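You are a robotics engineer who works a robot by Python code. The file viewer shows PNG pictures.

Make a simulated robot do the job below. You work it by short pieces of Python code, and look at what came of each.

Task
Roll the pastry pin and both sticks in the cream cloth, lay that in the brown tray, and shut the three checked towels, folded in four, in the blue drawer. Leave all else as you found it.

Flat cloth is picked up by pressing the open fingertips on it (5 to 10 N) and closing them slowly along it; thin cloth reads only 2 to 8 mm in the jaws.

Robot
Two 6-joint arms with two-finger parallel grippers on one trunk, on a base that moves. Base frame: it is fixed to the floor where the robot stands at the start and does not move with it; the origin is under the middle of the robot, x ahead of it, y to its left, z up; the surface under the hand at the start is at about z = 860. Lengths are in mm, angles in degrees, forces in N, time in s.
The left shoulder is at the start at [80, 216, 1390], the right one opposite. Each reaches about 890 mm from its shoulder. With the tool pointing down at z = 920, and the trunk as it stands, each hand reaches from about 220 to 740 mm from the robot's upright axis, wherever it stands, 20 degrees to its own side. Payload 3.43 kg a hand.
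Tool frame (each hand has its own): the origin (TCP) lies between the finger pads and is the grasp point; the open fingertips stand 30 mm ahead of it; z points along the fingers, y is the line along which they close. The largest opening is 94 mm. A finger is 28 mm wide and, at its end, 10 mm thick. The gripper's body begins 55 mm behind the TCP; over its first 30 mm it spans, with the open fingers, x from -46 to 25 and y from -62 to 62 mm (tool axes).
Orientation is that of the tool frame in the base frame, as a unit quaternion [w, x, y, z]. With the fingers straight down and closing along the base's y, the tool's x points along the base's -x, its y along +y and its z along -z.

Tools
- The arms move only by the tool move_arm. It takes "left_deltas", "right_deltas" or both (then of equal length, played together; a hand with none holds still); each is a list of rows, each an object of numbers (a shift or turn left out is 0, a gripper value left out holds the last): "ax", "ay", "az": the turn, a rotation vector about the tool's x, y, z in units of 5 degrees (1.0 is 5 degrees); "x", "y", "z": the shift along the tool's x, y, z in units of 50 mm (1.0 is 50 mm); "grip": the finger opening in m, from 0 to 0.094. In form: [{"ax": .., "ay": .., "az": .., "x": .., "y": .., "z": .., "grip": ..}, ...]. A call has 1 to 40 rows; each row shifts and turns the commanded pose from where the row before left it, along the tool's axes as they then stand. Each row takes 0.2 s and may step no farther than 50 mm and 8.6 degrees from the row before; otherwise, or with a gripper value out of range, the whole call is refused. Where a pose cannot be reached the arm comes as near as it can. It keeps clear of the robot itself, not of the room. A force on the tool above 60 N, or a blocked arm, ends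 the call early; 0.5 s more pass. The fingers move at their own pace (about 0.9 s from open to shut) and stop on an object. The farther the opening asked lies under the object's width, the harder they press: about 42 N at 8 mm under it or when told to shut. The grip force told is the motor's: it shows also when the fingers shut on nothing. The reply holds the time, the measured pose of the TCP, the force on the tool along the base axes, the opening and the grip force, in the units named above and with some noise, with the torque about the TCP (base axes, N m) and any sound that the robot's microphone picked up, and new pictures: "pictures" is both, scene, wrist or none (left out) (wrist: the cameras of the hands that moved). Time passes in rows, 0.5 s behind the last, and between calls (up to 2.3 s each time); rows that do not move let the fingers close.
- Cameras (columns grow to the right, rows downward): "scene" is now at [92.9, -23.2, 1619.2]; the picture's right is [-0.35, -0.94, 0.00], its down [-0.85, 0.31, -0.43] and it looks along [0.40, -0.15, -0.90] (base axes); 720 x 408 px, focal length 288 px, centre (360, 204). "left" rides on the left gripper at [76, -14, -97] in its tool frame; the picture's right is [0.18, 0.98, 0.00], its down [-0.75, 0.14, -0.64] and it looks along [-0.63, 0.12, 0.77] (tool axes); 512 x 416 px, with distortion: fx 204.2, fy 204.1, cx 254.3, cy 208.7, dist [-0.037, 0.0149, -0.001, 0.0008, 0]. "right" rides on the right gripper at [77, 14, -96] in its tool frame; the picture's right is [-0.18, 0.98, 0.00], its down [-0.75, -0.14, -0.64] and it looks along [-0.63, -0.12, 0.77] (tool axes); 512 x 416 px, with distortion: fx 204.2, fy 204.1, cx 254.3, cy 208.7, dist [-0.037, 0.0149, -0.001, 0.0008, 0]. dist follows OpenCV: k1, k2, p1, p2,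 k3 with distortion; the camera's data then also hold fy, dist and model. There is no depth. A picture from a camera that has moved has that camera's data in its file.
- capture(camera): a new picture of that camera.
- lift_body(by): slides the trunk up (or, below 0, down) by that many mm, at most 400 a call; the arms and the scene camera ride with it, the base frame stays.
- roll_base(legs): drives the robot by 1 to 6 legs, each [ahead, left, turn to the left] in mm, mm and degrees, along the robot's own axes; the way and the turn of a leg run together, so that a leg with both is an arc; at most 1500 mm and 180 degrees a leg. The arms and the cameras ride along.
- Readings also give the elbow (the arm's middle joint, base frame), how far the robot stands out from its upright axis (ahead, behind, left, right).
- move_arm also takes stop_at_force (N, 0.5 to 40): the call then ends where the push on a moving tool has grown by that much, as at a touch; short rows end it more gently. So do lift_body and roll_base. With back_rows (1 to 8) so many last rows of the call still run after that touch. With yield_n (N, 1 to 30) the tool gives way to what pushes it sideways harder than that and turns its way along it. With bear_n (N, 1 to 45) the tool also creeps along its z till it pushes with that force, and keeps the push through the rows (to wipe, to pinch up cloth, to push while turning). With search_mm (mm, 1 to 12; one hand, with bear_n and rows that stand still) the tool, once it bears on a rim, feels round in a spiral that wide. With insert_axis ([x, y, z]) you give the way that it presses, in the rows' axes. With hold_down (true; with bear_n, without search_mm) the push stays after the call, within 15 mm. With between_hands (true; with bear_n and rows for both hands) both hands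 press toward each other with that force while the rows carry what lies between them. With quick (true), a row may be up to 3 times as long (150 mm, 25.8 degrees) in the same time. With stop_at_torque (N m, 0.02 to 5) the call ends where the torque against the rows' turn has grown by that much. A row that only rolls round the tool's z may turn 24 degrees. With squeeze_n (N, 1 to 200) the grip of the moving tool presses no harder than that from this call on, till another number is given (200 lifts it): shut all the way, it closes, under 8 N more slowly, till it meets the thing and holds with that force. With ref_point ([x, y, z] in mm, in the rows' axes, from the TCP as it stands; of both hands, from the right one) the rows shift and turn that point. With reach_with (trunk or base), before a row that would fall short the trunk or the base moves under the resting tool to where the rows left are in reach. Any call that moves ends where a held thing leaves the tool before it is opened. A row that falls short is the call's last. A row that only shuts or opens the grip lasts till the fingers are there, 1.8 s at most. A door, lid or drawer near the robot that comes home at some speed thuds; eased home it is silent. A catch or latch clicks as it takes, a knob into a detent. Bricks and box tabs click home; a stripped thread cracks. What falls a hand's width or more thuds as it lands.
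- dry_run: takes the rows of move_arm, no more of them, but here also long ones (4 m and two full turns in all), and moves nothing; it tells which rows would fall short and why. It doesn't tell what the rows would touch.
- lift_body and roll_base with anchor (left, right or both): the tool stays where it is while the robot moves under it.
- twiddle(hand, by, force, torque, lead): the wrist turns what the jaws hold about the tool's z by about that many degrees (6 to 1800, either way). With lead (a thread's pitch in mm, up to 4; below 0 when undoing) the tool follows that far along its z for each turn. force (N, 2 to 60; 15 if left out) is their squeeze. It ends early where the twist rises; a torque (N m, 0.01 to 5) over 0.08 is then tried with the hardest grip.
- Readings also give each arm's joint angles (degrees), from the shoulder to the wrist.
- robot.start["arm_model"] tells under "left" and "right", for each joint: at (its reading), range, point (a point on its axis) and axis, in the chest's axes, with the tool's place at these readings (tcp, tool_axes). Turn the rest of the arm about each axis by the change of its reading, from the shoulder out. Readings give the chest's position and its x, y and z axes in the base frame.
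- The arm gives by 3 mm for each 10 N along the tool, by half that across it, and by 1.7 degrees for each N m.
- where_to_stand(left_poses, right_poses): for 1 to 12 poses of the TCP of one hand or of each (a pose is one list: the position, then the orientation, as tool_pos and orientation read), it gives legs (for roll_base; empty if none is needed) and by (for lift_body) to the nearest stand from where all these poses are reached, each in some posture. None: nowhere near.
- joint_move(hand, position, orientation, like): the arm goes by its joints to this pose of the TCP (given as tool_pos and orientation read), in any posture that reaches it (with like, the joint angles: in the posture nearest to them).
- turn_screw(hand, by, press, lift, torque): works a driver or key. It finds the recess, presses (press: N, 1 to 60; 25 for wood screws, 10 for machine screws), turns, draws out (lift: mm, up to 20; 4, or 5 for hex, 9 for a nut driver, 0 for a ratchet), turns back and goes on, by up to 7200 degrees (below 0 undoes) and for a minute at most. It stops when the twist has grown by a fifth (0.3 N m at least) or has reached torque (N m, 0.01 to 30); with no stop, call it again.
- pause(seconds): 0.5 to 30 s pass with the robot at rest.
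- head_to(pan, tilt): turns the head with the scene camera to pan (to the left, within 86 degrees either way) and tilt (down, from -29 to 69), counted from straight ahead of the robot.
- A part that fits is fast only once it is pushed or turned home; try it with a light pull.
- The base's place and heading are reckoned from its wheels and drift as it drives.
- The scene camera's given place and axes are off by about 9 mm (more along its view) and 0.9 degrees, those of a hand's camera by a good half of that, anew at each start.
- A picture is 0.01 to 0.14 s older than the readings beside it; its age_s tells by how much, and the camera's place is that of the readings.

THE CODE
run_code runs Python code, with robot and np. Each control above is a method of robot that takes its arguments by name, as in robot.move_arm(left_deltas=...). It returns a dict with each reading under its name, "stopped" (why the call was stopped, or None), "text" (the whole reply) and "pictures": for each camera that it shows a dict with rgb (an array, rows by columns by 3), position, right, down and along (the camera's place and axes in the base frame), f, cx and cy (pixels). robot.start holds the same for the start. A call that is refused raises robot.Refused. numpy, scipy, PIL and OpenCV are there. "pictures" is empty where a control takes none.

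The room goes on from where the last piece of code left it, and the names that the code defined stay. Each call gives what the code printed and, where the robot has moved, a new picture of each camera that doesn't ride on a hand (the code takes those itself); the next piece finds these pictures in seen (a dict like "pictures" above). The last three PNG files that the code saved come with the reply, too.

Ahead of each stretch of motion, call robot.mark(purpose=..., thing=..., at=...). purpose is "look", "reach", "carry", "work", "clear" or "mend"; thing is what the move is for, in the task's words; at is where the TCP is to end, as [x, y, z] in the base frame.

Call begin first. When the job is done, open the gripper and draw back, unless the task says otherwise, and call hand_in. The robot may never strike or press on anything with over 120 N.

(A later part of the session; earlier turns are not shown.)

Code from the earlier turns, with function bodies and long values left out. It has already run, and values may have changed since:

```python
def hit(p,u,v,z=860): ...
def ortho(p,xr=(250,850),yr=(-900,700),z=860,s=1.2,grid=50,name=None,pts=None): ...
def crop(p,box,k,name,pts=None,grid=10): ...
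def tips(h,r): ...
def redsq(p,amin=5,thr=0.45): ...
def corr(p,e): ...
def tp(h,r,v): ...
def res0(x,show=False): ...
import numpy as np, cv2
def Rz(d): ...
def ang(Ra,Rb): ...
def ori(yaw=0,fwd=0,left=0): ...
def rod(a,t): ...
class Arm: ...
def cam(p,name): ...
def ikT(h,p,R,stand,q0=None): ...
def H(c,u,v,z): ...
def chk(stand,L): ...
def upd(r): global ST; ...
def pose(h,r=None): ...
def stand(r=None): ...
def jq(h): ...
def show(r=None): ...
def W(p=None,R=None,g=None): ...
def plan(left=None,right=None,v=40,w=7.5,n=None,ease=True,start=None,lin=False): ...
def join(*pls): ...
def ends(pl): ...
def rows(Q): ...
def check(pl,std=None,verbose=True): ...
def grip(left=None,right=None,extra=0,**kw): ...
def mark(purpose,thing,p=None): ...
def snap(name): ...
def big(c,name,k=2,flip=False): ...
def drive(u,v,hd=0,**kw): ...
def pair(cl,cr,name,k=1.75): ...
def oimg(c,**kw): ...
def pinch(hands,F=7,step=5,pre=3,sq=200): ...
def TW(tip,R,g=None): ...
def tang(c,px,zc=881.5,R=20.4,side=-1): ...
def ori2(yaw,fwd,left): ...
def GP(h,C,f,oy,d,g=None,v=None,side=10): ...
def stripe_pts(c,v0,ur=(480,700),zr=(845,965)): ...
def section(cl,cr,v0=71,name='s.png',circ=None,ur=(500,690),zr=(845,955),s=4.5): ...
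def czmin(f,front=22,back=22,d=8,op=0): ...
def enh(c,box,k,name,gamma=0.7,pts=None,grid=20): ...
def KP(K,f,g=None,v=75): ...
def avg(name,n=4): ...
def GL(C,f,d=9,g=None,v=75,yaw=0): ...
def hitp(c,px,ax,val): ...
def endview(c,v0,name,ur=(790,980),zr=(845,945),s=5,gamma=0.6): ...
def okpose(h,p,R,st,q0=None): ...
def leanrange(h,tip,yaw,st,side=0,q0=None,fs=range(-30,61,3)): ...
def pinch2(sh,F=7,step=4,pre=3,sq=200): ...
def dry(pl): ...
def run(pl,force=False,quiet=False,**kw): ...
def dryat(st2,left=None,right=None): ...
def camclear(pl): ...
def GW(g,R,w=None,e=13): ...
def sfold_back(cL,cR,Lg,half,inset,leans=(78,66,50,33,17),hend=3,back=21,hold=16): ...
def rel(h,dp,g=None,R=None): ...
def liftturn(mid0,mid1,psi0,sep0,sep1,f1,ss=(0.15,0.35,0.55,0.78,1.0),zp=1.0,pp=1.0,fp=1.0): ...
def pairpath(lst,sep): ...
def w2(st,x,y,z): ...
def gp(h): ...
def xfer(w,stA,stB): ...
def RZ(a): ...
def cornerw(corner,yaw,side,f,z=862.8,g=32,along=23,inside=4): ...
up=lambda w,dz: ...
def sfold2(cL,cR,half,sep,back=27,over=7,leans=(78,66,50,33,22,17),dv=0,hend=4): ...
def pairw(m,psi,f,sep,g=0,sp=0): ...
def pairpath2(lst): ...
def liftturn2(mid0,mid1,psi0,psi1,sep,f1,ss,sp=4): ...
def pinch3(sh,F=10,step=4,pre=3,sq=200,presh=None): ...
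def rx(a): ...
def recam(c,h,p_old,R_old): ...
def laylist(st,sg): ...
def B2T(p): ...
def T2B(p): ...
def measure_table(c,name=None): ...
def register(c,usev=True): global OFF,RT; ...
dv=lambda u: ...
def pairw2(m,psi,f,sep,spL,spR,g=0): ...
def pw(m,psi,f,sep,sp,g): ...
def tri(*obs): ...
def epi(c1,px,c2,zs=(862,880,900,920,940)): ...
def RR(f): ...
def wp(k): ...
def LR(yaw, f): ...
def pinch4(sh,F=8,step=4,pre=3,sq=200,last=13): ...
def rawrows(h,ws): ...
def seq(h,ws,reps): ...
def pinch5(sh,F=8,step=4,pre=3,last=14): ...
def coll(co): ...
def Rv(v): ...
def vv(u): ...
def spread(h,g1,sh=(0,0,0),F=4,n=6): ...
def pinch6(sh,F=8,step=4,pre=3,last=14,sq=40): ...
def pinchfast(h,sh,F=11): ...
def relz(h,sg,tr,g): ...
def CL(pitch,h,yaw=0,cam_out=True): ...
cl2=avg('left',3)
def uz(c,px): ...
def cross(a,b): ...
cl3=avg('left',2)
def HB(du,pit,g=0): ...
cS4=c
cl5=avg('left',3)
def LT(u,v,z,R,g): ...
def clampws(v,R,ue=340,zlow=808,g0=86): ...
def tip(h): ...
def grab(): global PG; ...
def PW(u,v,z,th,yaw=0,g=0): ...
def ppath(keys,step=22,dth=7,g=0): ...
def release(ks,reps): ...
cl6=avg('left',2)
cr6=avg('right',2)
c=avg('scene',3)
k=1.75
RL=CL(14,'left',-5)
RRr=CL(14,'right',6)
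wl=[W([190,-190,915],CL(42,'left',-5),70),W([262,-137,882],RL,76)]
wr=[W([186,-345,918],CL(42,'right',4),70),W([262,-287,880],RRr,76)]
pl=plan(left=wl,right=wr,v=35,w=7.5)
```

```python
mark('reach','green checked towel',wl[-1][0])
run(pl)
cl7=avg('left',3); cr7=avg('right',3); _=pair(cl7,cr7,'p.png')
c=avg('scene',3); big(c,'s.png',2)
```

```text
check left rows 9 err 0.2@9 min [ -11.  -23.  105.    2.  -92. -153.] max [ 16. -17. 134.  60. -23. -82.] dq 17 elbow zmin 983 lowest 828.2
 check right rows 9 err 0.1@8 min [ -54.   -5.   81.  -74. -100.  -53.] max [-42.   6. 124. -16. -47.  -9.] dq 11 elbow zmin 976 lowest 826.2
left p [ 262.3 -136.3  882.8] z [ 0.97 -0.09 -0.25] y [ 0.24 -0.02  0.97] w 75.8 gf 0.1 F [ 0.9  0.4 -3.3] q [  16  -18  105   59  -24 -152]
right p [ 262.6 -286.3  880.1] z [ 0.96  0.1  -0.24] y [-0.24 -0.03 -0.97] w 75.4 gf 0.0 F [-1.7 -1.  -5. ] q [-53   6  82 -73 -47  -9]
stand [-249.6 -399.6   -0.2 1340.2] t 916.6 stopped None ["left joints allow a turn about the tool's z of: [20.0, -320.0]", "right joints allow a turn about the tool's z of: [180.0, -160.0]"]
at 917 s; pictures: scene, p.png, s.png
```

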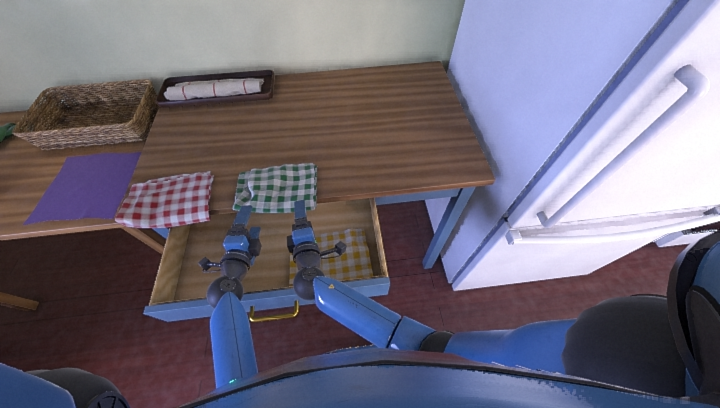

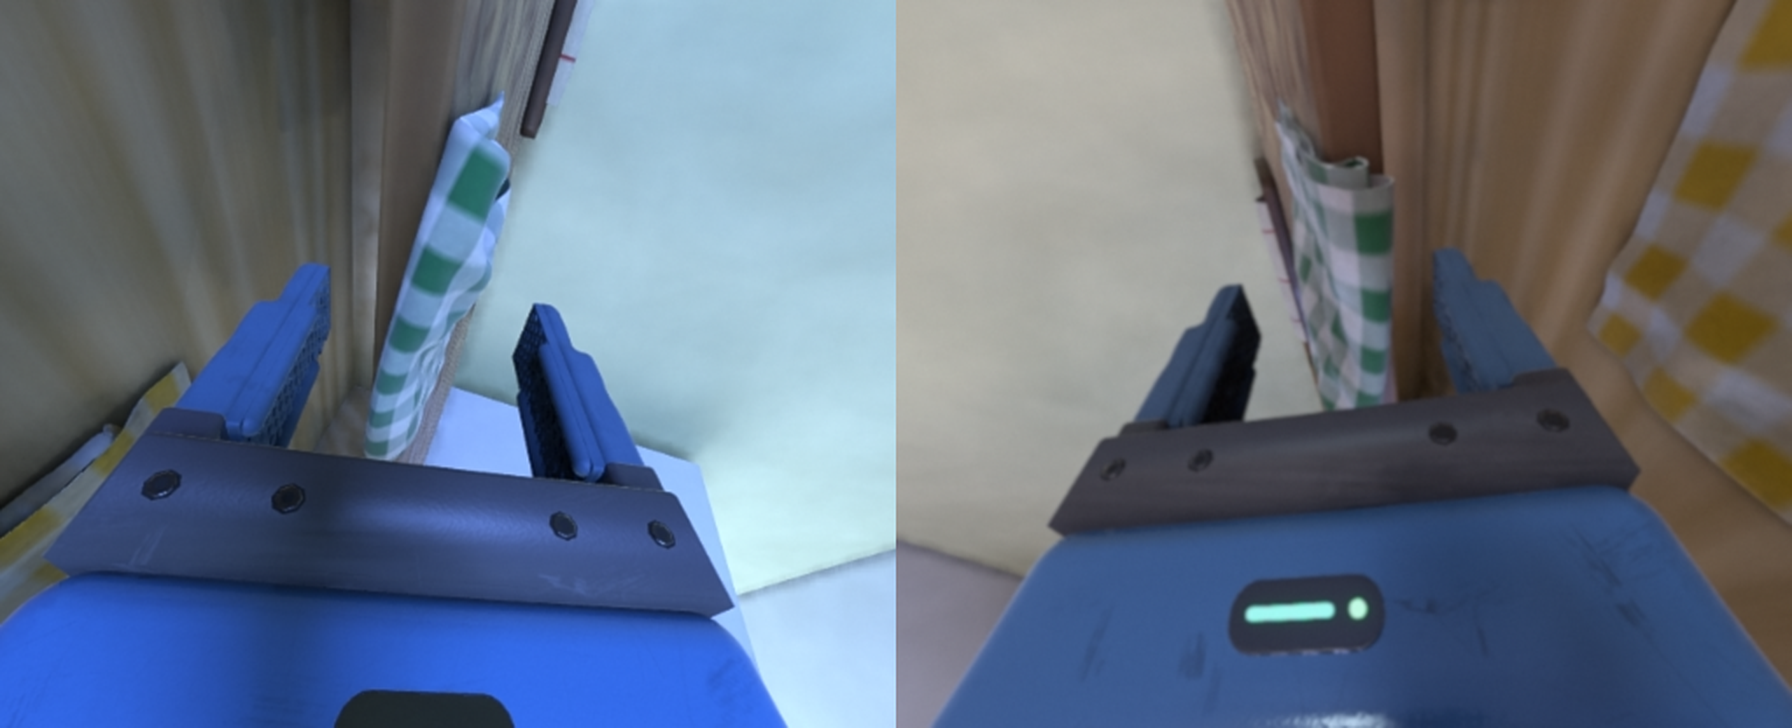

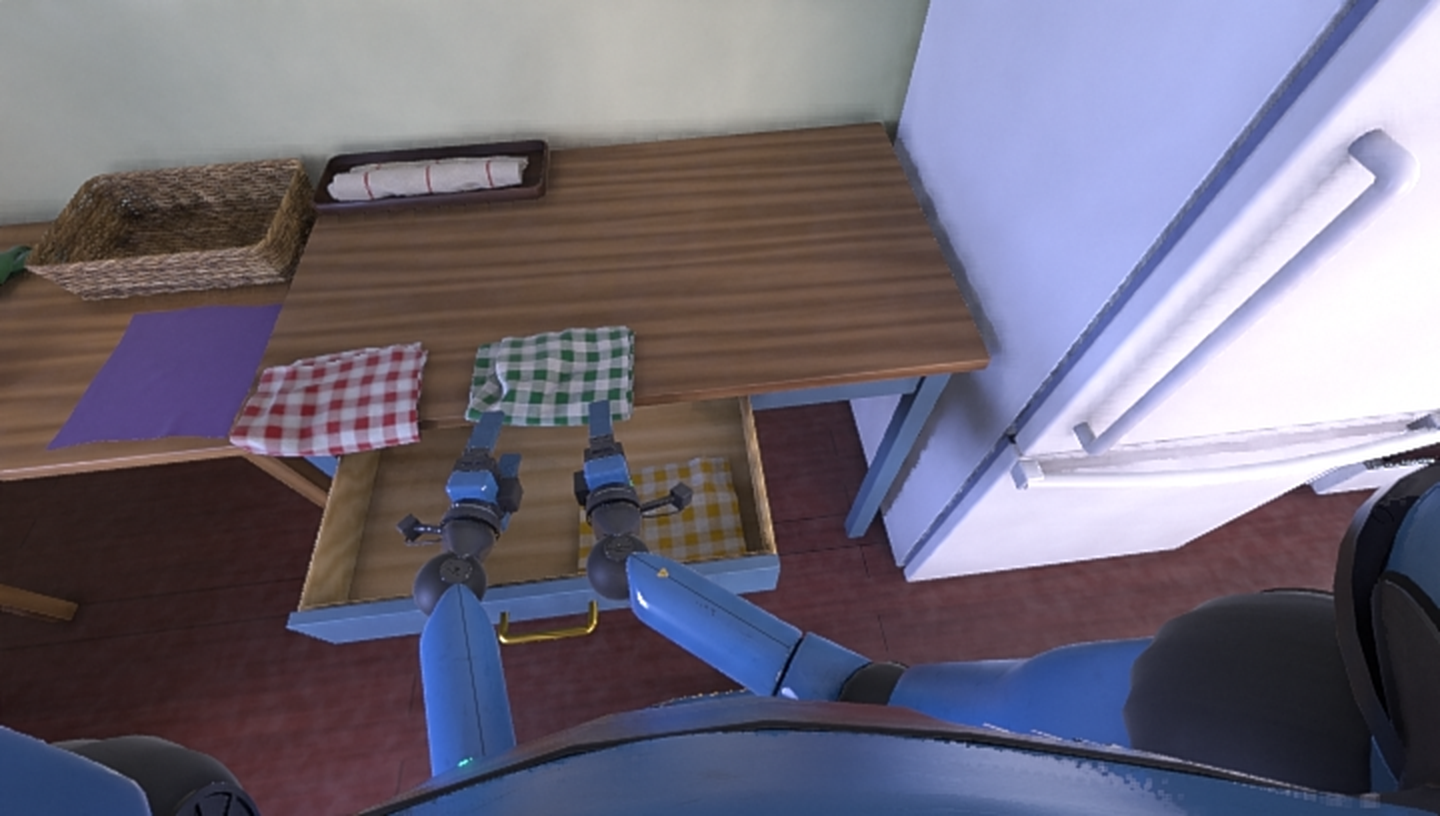

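```python
k=1.75
_=enh(cl7,(195,10,315,270),4,'el.png',0.8); _=enh(cr7,(190,20,310,240),4,'er.png',0.8)
for a,b in (((478,180),(910,130)),((430,275),(790,262)),((405,337),(710,355))):
    print(tri((cl7,(a[0]/k,a[1]/k)),(cl2,(b[0]/2,b[1]/2))))
print('top edge',cross(uz(cl7,(463/k,60/k)),uz(cl2,(428,21))),cross(uz(cl7,(463/k,60/k)),uz(cl3,(980/2,180/2))))
print('lower edge',cross(uz(cl7,(388/k,60/k)),uz(cl2,(377,20))),cross(uz(cl7,(388/k,60/k)),uz(cl3,(880/2,90/2))))
print('green right end',tri((cr7,((1392-896)/k,180/k)),(cl5,(430/k,36/k))),tri((cr7,((1367-896)/k,160/k)),(cl5,(456/k,76/k))))
```

```text
(array([326.9, -97.8, 878.3]), [0.2, 0.2])
(array([ 317.4, -137.6,  867.3]), [0.8, 0.8])
(array([ 316.8, -176.9,  859.7]), [0.6, 0.6])
top edge [356.6 858.9] [349.7 860.4]
lower edge [354.6 829. ] [344.1 833.1]
green right end (array([ 316. , -314.9,  839.3]), [1.0, 1.0]) (array([ 320.9, -323. ,  847.8]), [1.2, 1.2])
at 917 s; pictures: el.png, er.png
```

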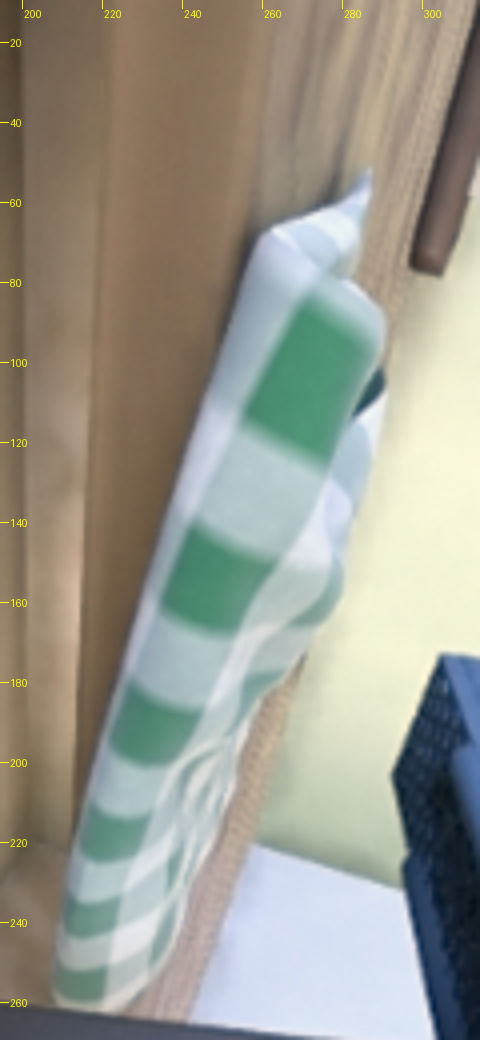

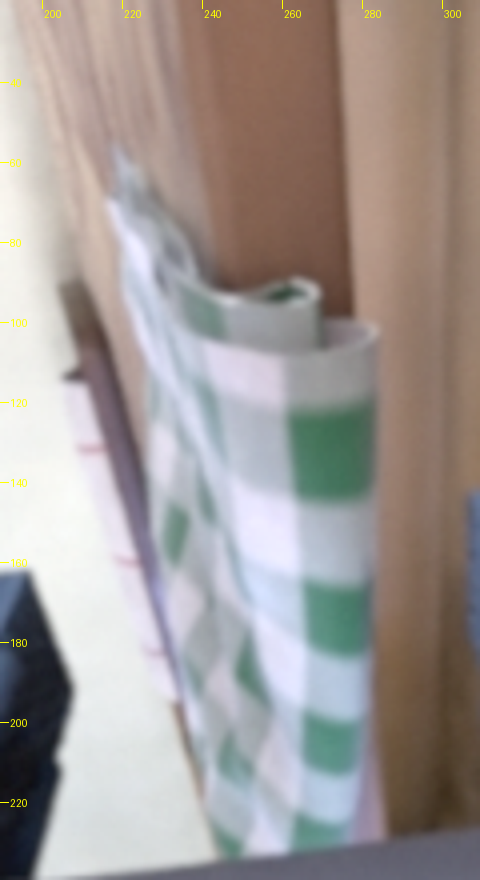

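```python
wl=[LT(338,-143,834,RL,76),LT(338,-143,848,RL,56),LT(338,-143,860,RL,32),LT(339,-143,868,RL,10),TW([340,-143,872],RL,0)]
wr=[LT(338,-283,820,RRr,76),LT(335,-283,838,RRr,60),LT(335,-283,855,RRr,34),LT(336,-283,866,RRr,10),TW([337,-283,871],RRr,0)]
mark('reach','green checked towel',wl[-1][0])
pl={'left':seq('left',wl+[wl[-1]],[4,2,2,2,1,2]),'right':seq('right',wr+[wr[-1]],[4,2,2,2,1,2])}
run(pl)
cl8=avg('left',2); cr8=avg('right',2); _=pair(cl8,cr8,'p.png')
c=avg('scene',3); _=enh(c,(200,140,360,265),8,'e.png',0.8,grid=10)
```

```text
check left rows 13 err 0.1@6 min [  12.  -17.   97.   52.  -24. -152.] max [  16.   -9.  105.   59.  -20. -145.] dq 2 elbow zmin 977 lowest 824.3
 check right rows 13 err 0.1@6 min [-53.   6.  69. -78. -47.  -9.] max [-47.  13.  81. -73. -40.  -4.] dq 3 elbow zmin 983 lowest 810.3
left p [ 311.1 -139.8  879.2] z [ 0.97 -0.08 -0.24] y [ 0.24 -0.02  0.97] w 6.0 gf 42.0 F [ 0.9  1.1 -2.6] q [  12  -10   98   54  -20 -147]
right p [ 308.4 -286.   879.4] z [ 0.96  0.1  -0.24] y [-0.24 -0.03 -0.97] w 9.4 gf 41.7 F [-0.3 -0.2 -6.5] q [-48  11  75 -74 -42  -9]
stand [-249.5 -399.5   -0.2 1340.2] t 919.8 stopped None ["left joints allow a turn about the tool's z of: [20.0, -320.0]", "right joints allow a turn about the tool's z of: [180.0, -160.0]"]
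at 921 s; pictures: scene, p.png, e.png
```

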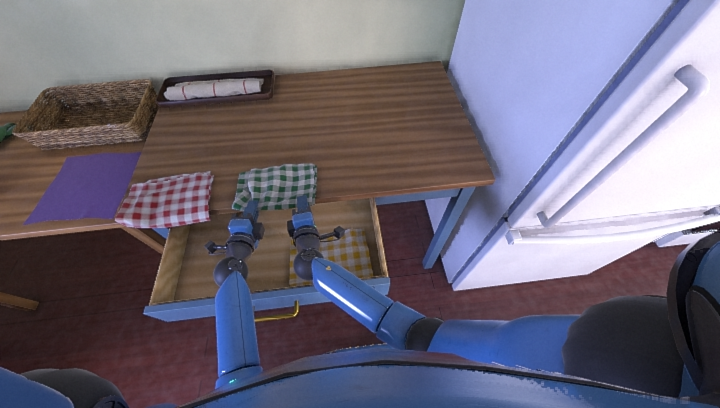

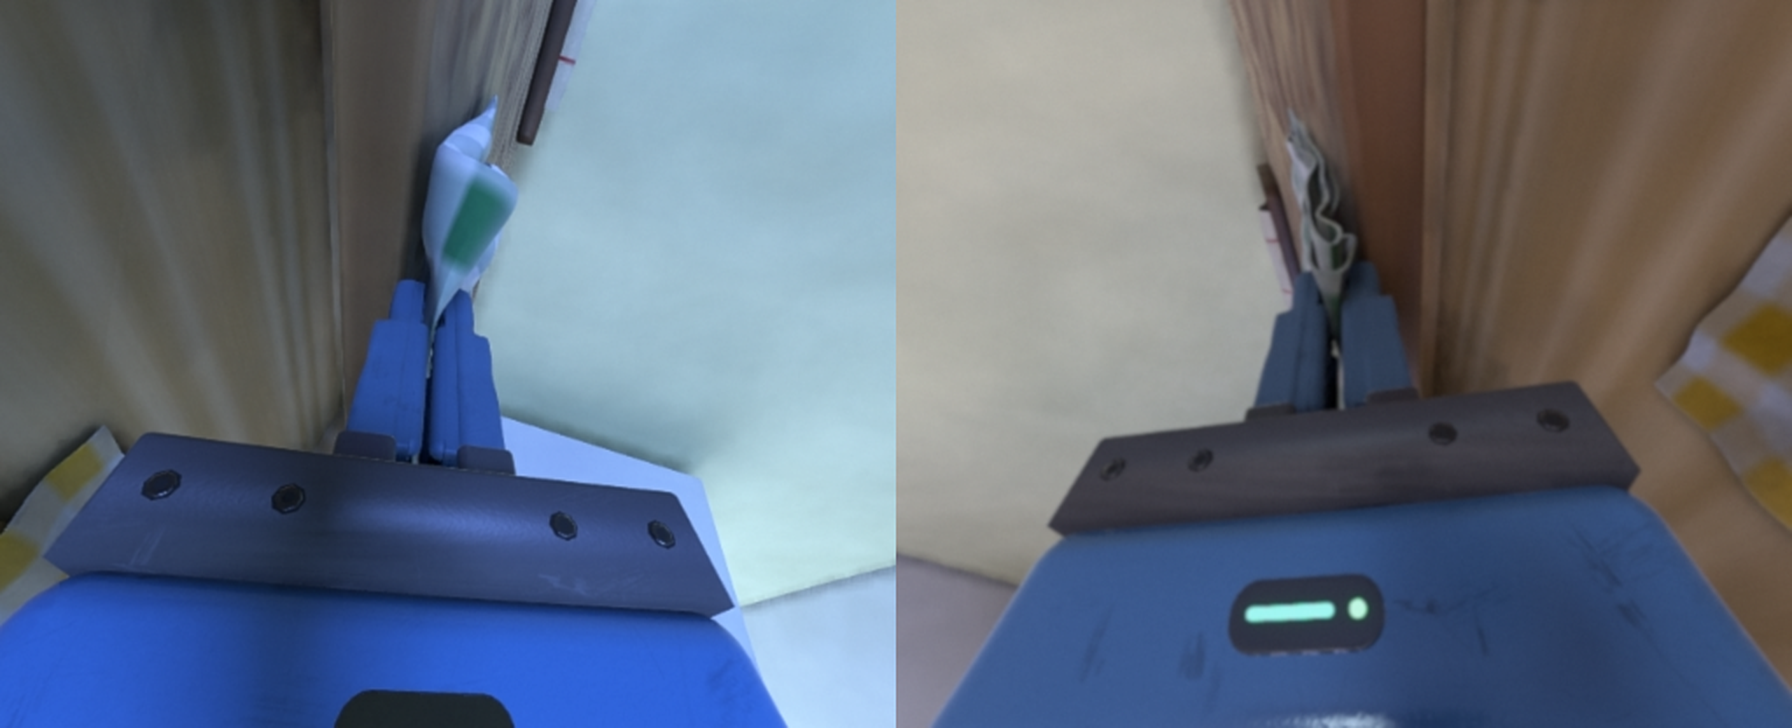

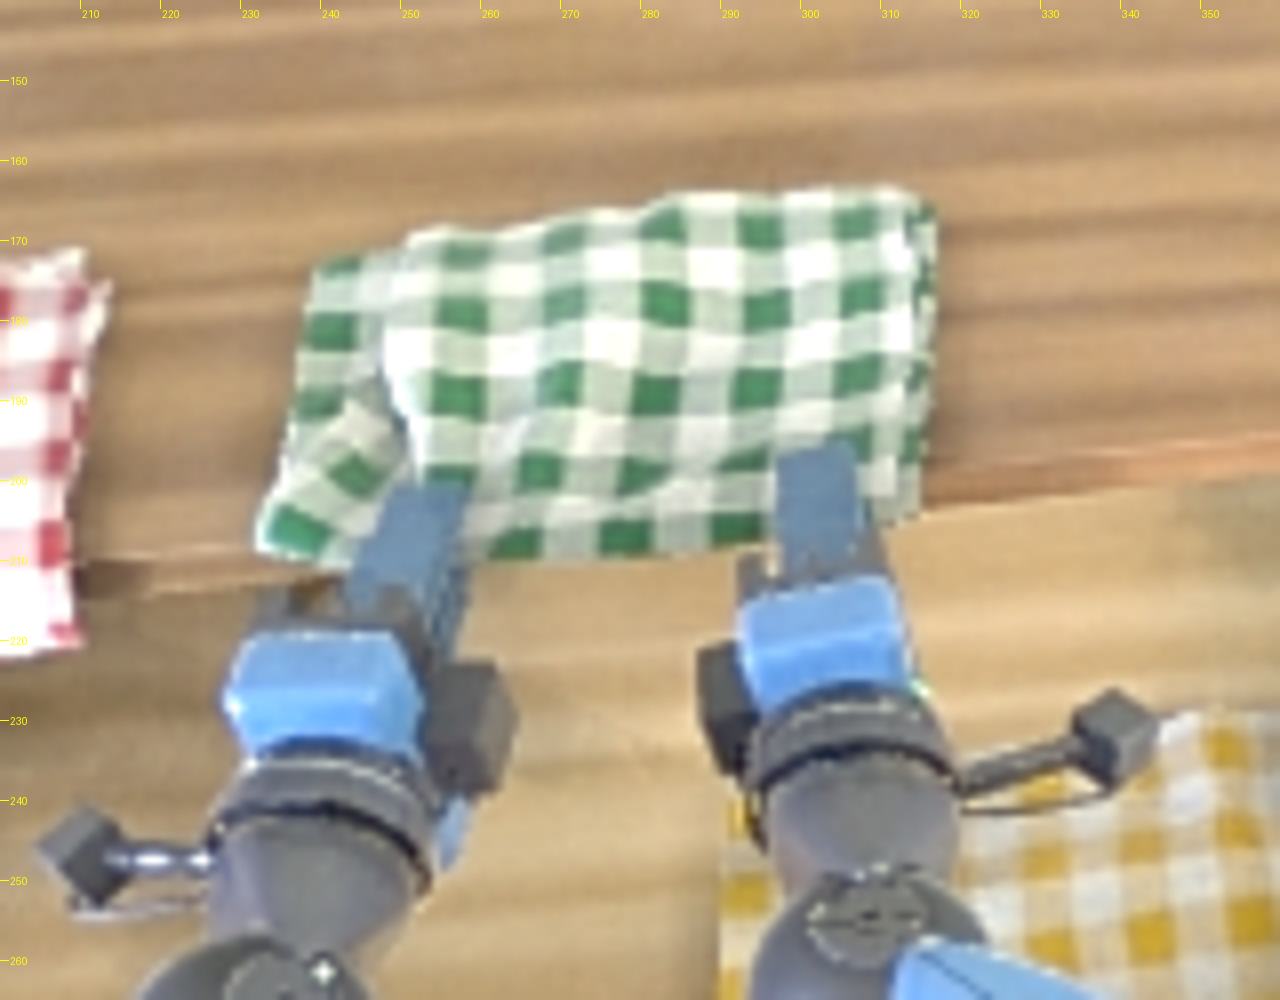

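```python
grab(); M=PG['M']
keys=[(*M,PG['th'],0),(327,M[1],922,25,1),(292,M[1]-5,985,39,2),(274,-255,1000,47,2),(282,-325,965,57,2),(296,-351,908,68,2)]
KG=keys
pl=ppath(keys,step=22); print(len(pl['left']))
mark('carry','green checked towel',pl['left'][-1][0])
run(pl)
cl8=avg('left',2); cr8=avg('right',2); _=pair(cl8,cr8,'p.png')
c=avg('scene',3); _=enh(c,(240,160,400,280),8,'e.png',0.8,grid=10)
```

```text
[ 338.7 -212.5  872.1] 13.859216745448313
17
 check left rows 16 err 0.2@2 min [ -13.  -11.   98.   -3. -100. -147.] max [ 12.  10. 135.  54. -20. -79.] dq 15 elbow zmin 976 lowest 832.1
 check right rows 16 err 0.1@2 min [-48.  10.  75. -74. -97. -71.] max [-23.  14. 119.  -1. -42.  -9.] dq 13 elbow zmin 990 lowest 832.4
left p [ 283.2 -279.7  936.8] z [ 0.38 -0.05 -0.92] y [ 0.92 -0.01  0.38] w 6.0 gf 41.2 F [ 1.5 -1.1  0.5] q [ -12    9  113   -2 -100  -79]
right p [ 284.7 -426.3  934. ] z [ 0.37  0.14 -0.92] y [-0.93 -0.03 -0.38] w 6.2 gf 30.7 F [ 1.4  1.4 -3.1] q [-23  13 107  -1 -97 -71]
stand [-250.  -399.7   -0.2 1340.2] t 924.4 stopped None ["left joints allow a turn about the tool's z of: [90.0, -250.0]", "right joints allow a turn about the tool's z of: [240.0, -100.0]"]
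at 925 s; pictures: scene, p.png, e.png
```

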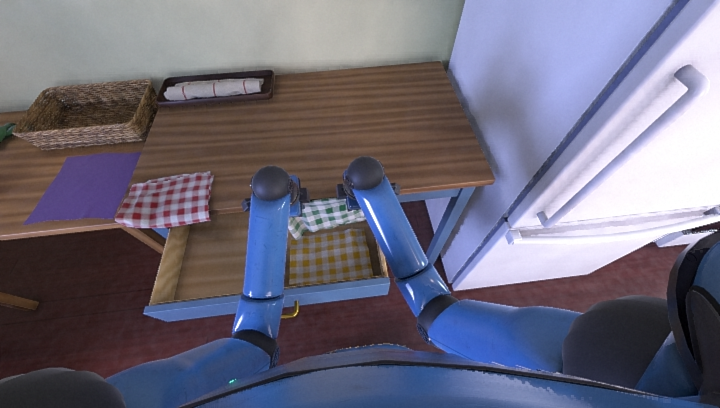

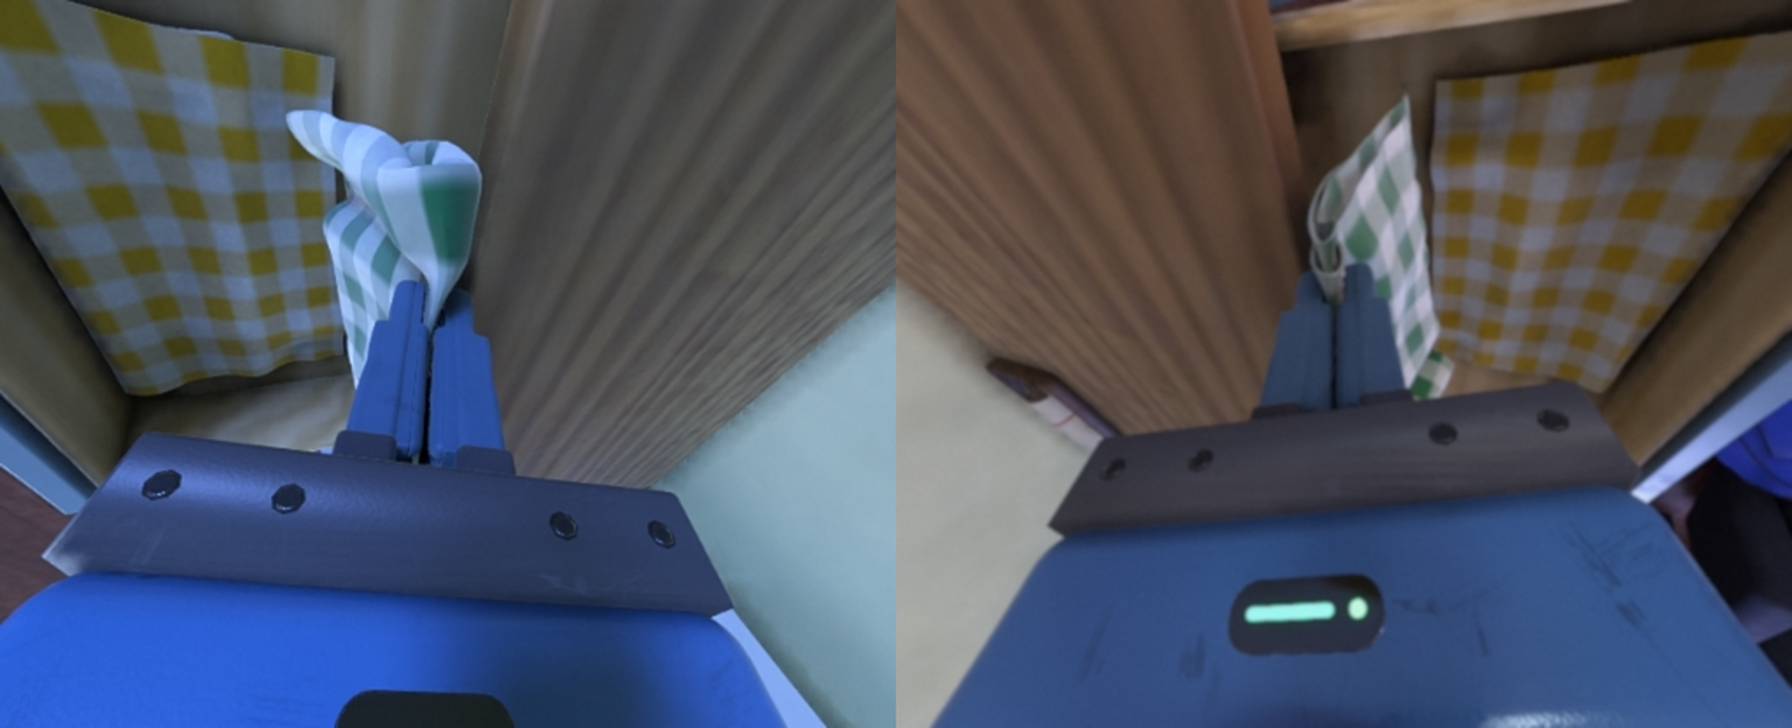

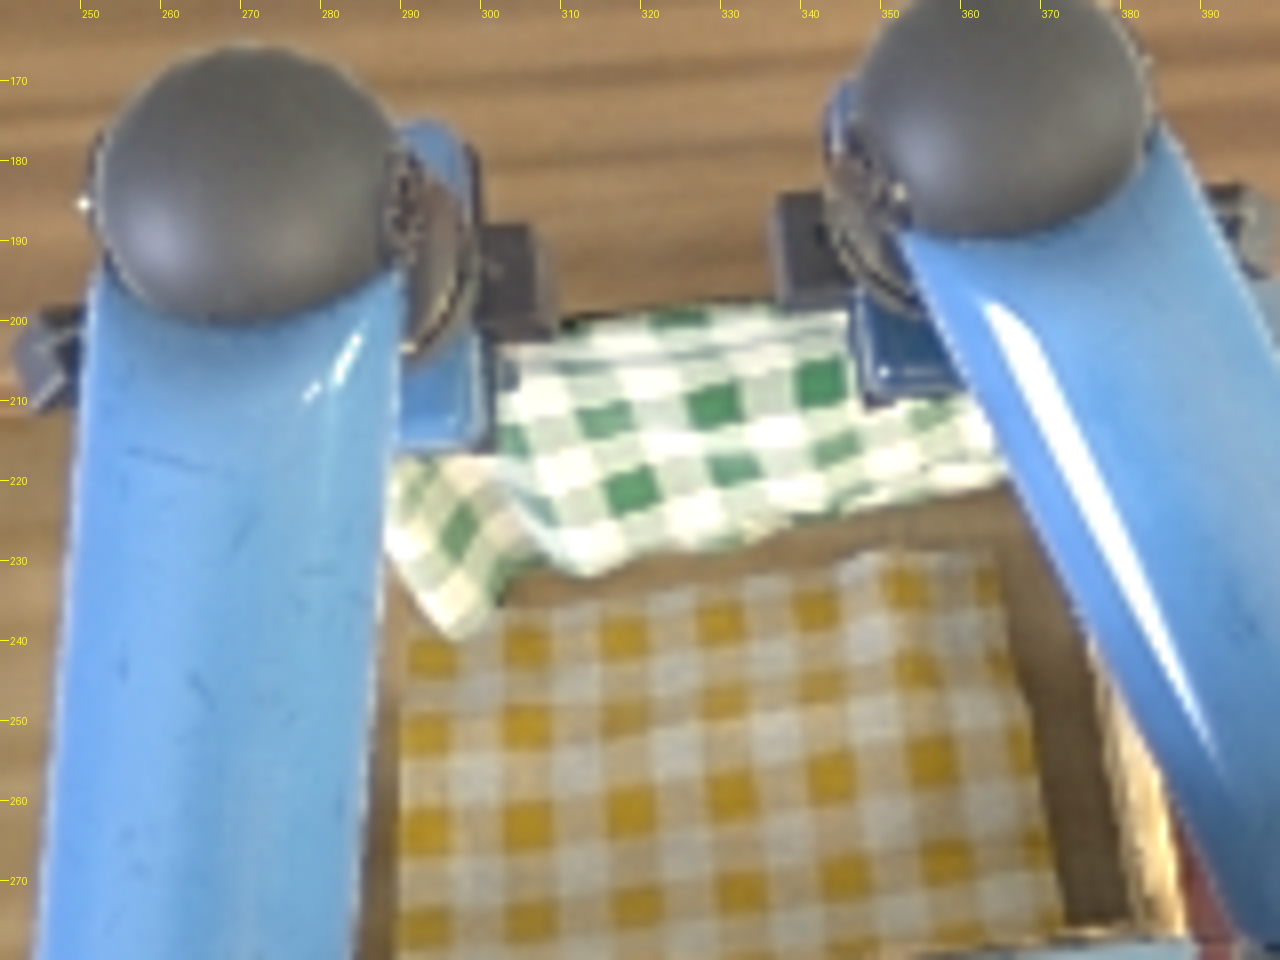

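```python
k=1.75
print('LL corner',tri((c,(297.3,239.7)),(cl8,(288/k,118/k))),tri((cr8,((1450-896)/k,365/k)),(cl8,(288/k,118/k))))
print('wave',tri((c,(313,231.8)),(cl8,(327/k,215/k))))
print('LR corner',hitp(cr8,((1406-896)/k,96/k),2,762))
_=enh(cl8,(150,50,290,230),5,'el.png',0.8); _=enh(cr8,(215,40,335,240),5,'er.png',0.8)
_=ortho(c,(90,330),(-500,-180),z=742,s=3,grid=50,name='o1.png')
```

```text
LL corner (array([ 257.3, -247.1,  772.7]), [0.6, 0.6]) (array([ 258.6, -246.2,  775.6]), [1.8, 1.8])
wave (array([ 275.2, -297. ,  777.9]), [0.8, 0.8])
LR corner [ 303. -459.  762.]
at 925 s; pictures: el.png, er.png, o1.png
```

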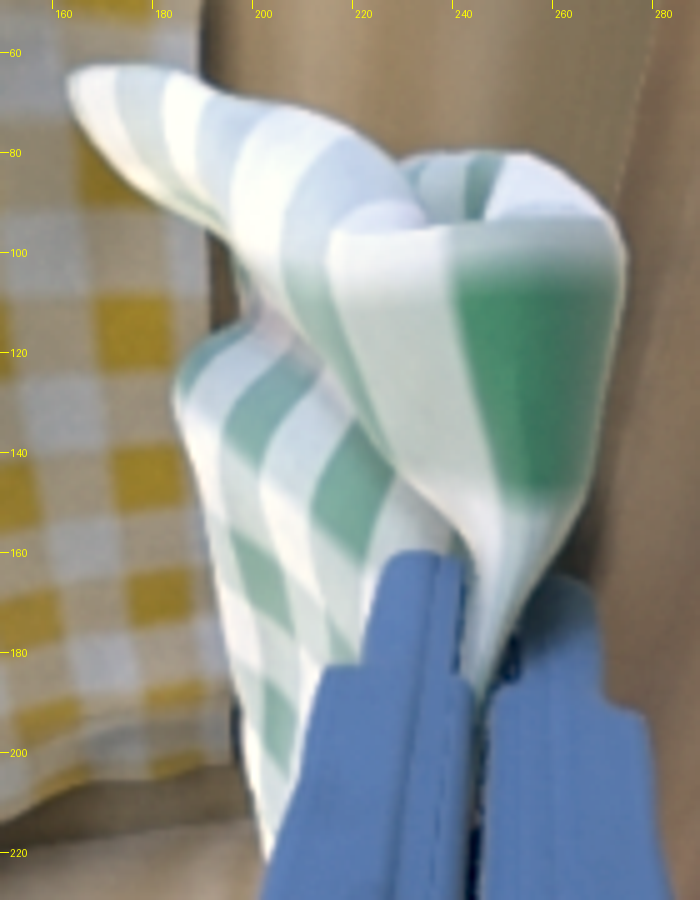

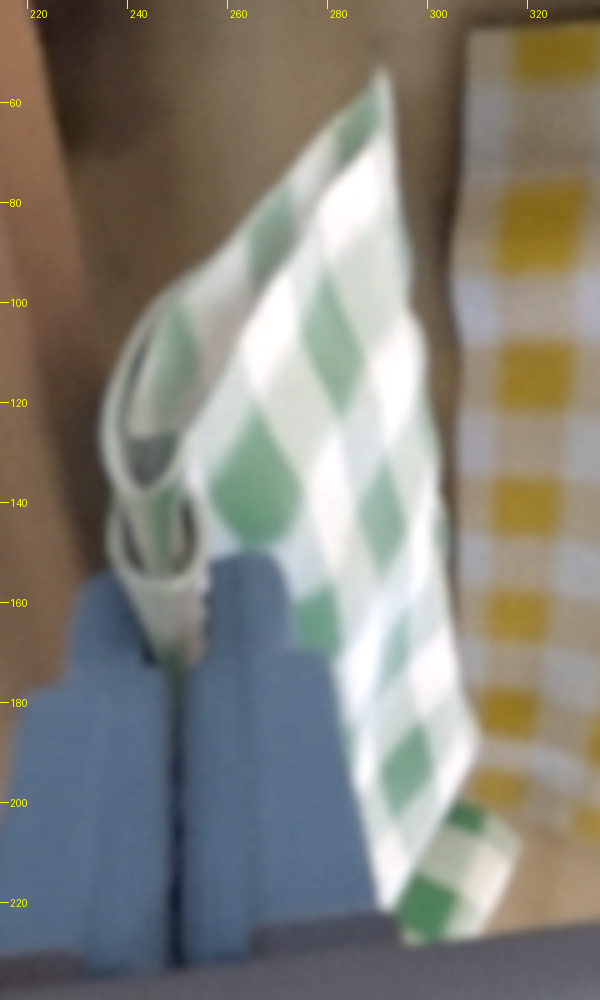

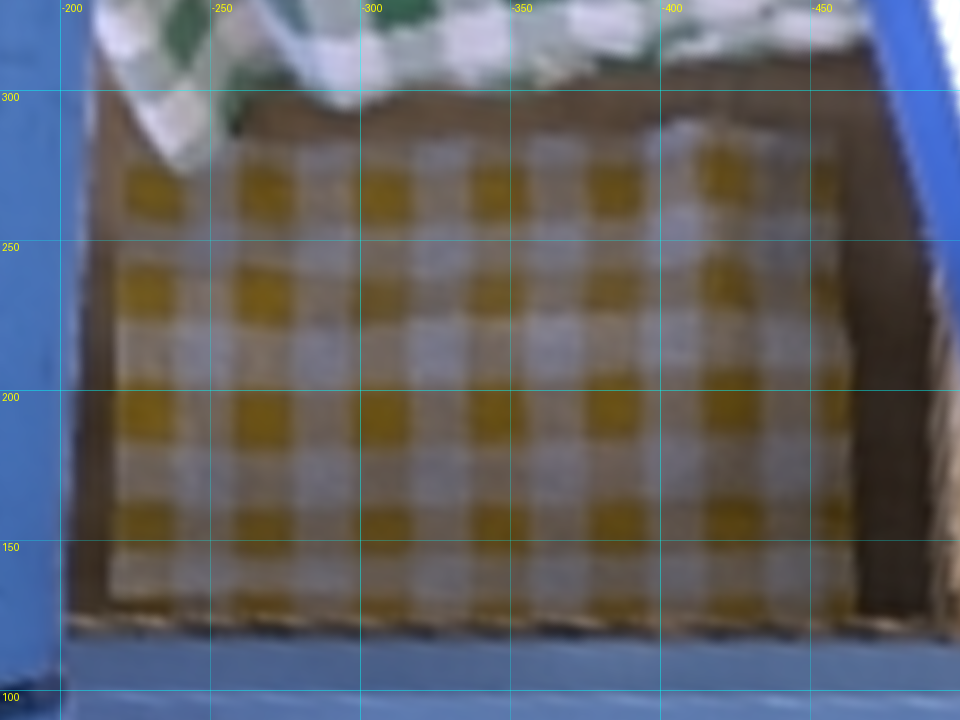

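```python
keys=[KG[-1],(315,-351,896,69,2),(318,-351,877,70,2),(296,-351,873,70,2),(264,-351,866,71,2),(235,-351,846,72,2)]
pl=ppath(keys,step=11); print(len(pl['left']))
mark('carry','green checked towel',PW(172,-351,790,74,2)['left'][0])
run(pl)
cl8=avg('left',2); cr8=avg('right',2); _=pair(cl8,cr8,'p.png')
```

```text
15
 check left rows 14 err 0.2@7 min [ -14.   -0.  104.   -2. -100.  -80.] max [-12.  12. 114.  -2. -95. -77.] dq 3 elbow zmin 978 lowest 843.2
 check right rows 14 err 0.2@7 min [-26.   4.  98.  -1. -97. -72.] max [-22.  16. 108.   0. -92. -68.] dq 3 elbow zmin 982 lowest 840.5
left p [ 225.7 -279.1  875.2] z [ 0.31 -0.04 -0.95] y [ 0.95 -0.01  0.31] w 6.0 gf 41.6 F [ 0.9 -0.1 -0.3] q [-14   0 114  -2 -96 -77]
right p [ 226.8 -425.3  873.5] z [ 0.3   0.14 -0.94] y [-0.95 -0.04 -0.31] w 6.2 gf 31.2 F [ 2.   1.3 -2.7] q [-26   4 108   0 -92 -68]
stand [-249.3 -399.7   -0.2 1340.2] t 928.5 stopped None ["left joints allow a turn about the tool's z of: [90.0, -250.0]", "right joints allow a turn about the tool's z of: [240.0, -100.0]"]
at 929 s; pictures: scene, p.png
```

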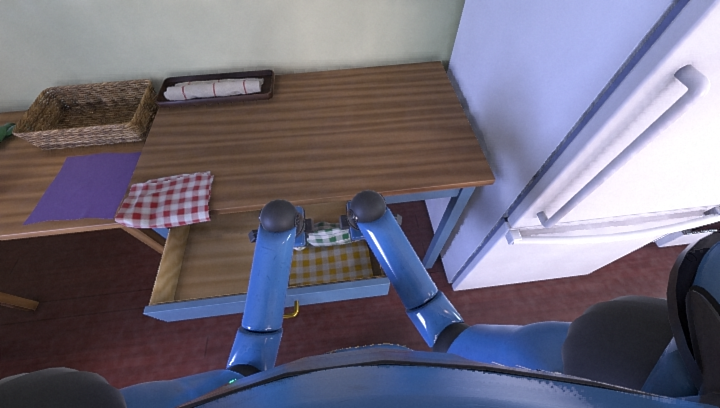

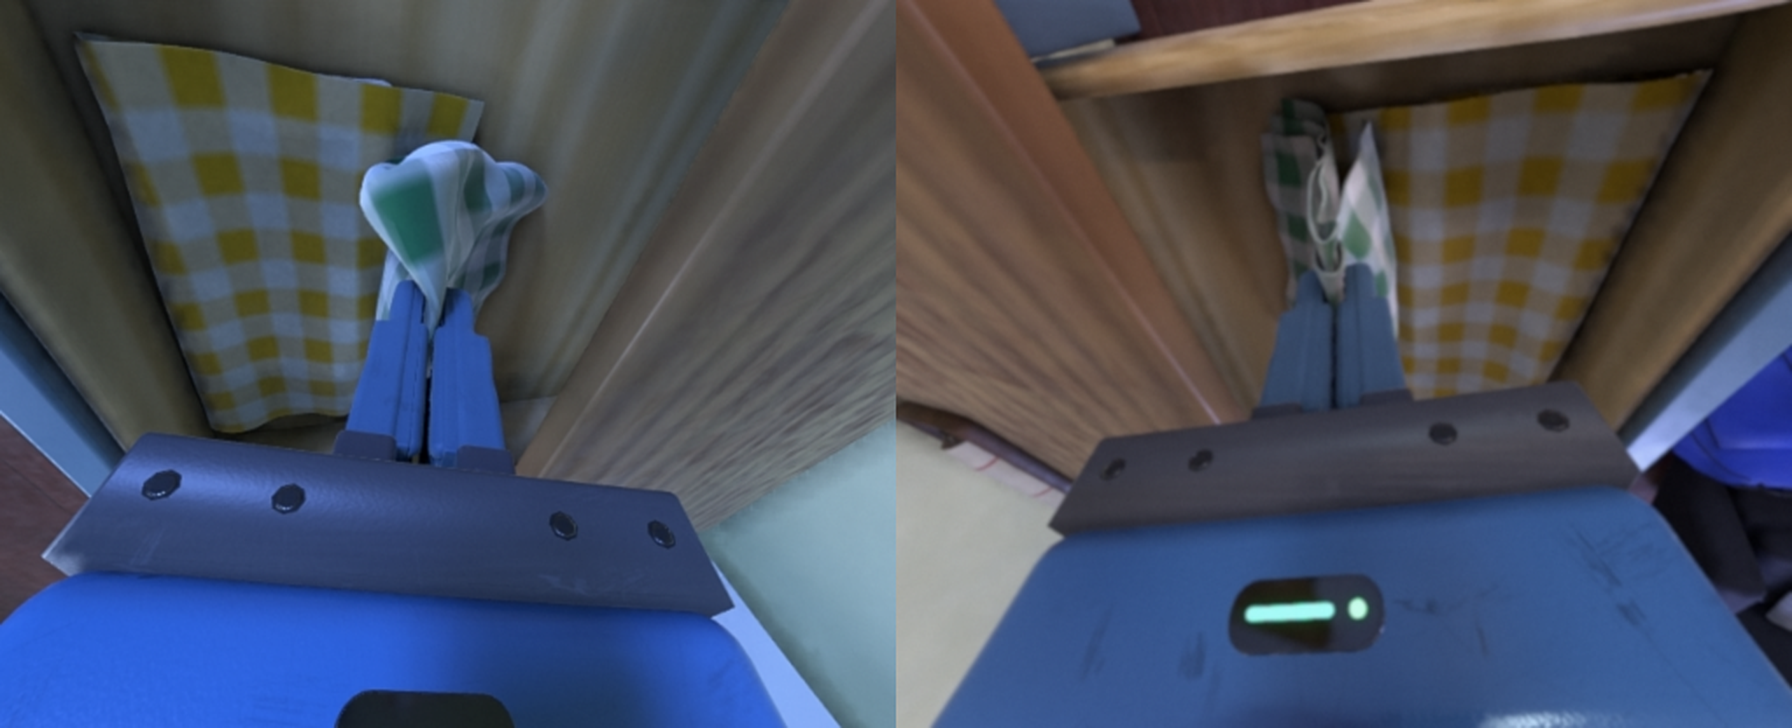

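```python
_=enh(cl8,(190,60,330,220),6,'el.png',0.8); _=enh(cr8,(195,40,315,210),6,'er.png',0.8)
c=avg('scene',4); _=enh(c,(270,195,380,275),11,'e.png',0.8,grid=10)
k=1.75
print(hit(cr8,(1368-896)/k,122/k,750).round(0),hit(cr8,(1290-896)/k,100/k,736).round(0),hit(cr8,(1265-896)/k,140/k,736).round(0),hit(cl8,547/k,190/k,738).round(0))
```

```text
[ 243. -459.  750.] [ 290. -469.  736.] [ 312. -450.  736.] [ 344. -261.  738.]
at 931 s; pictures: el.png, er.png, e.png
```

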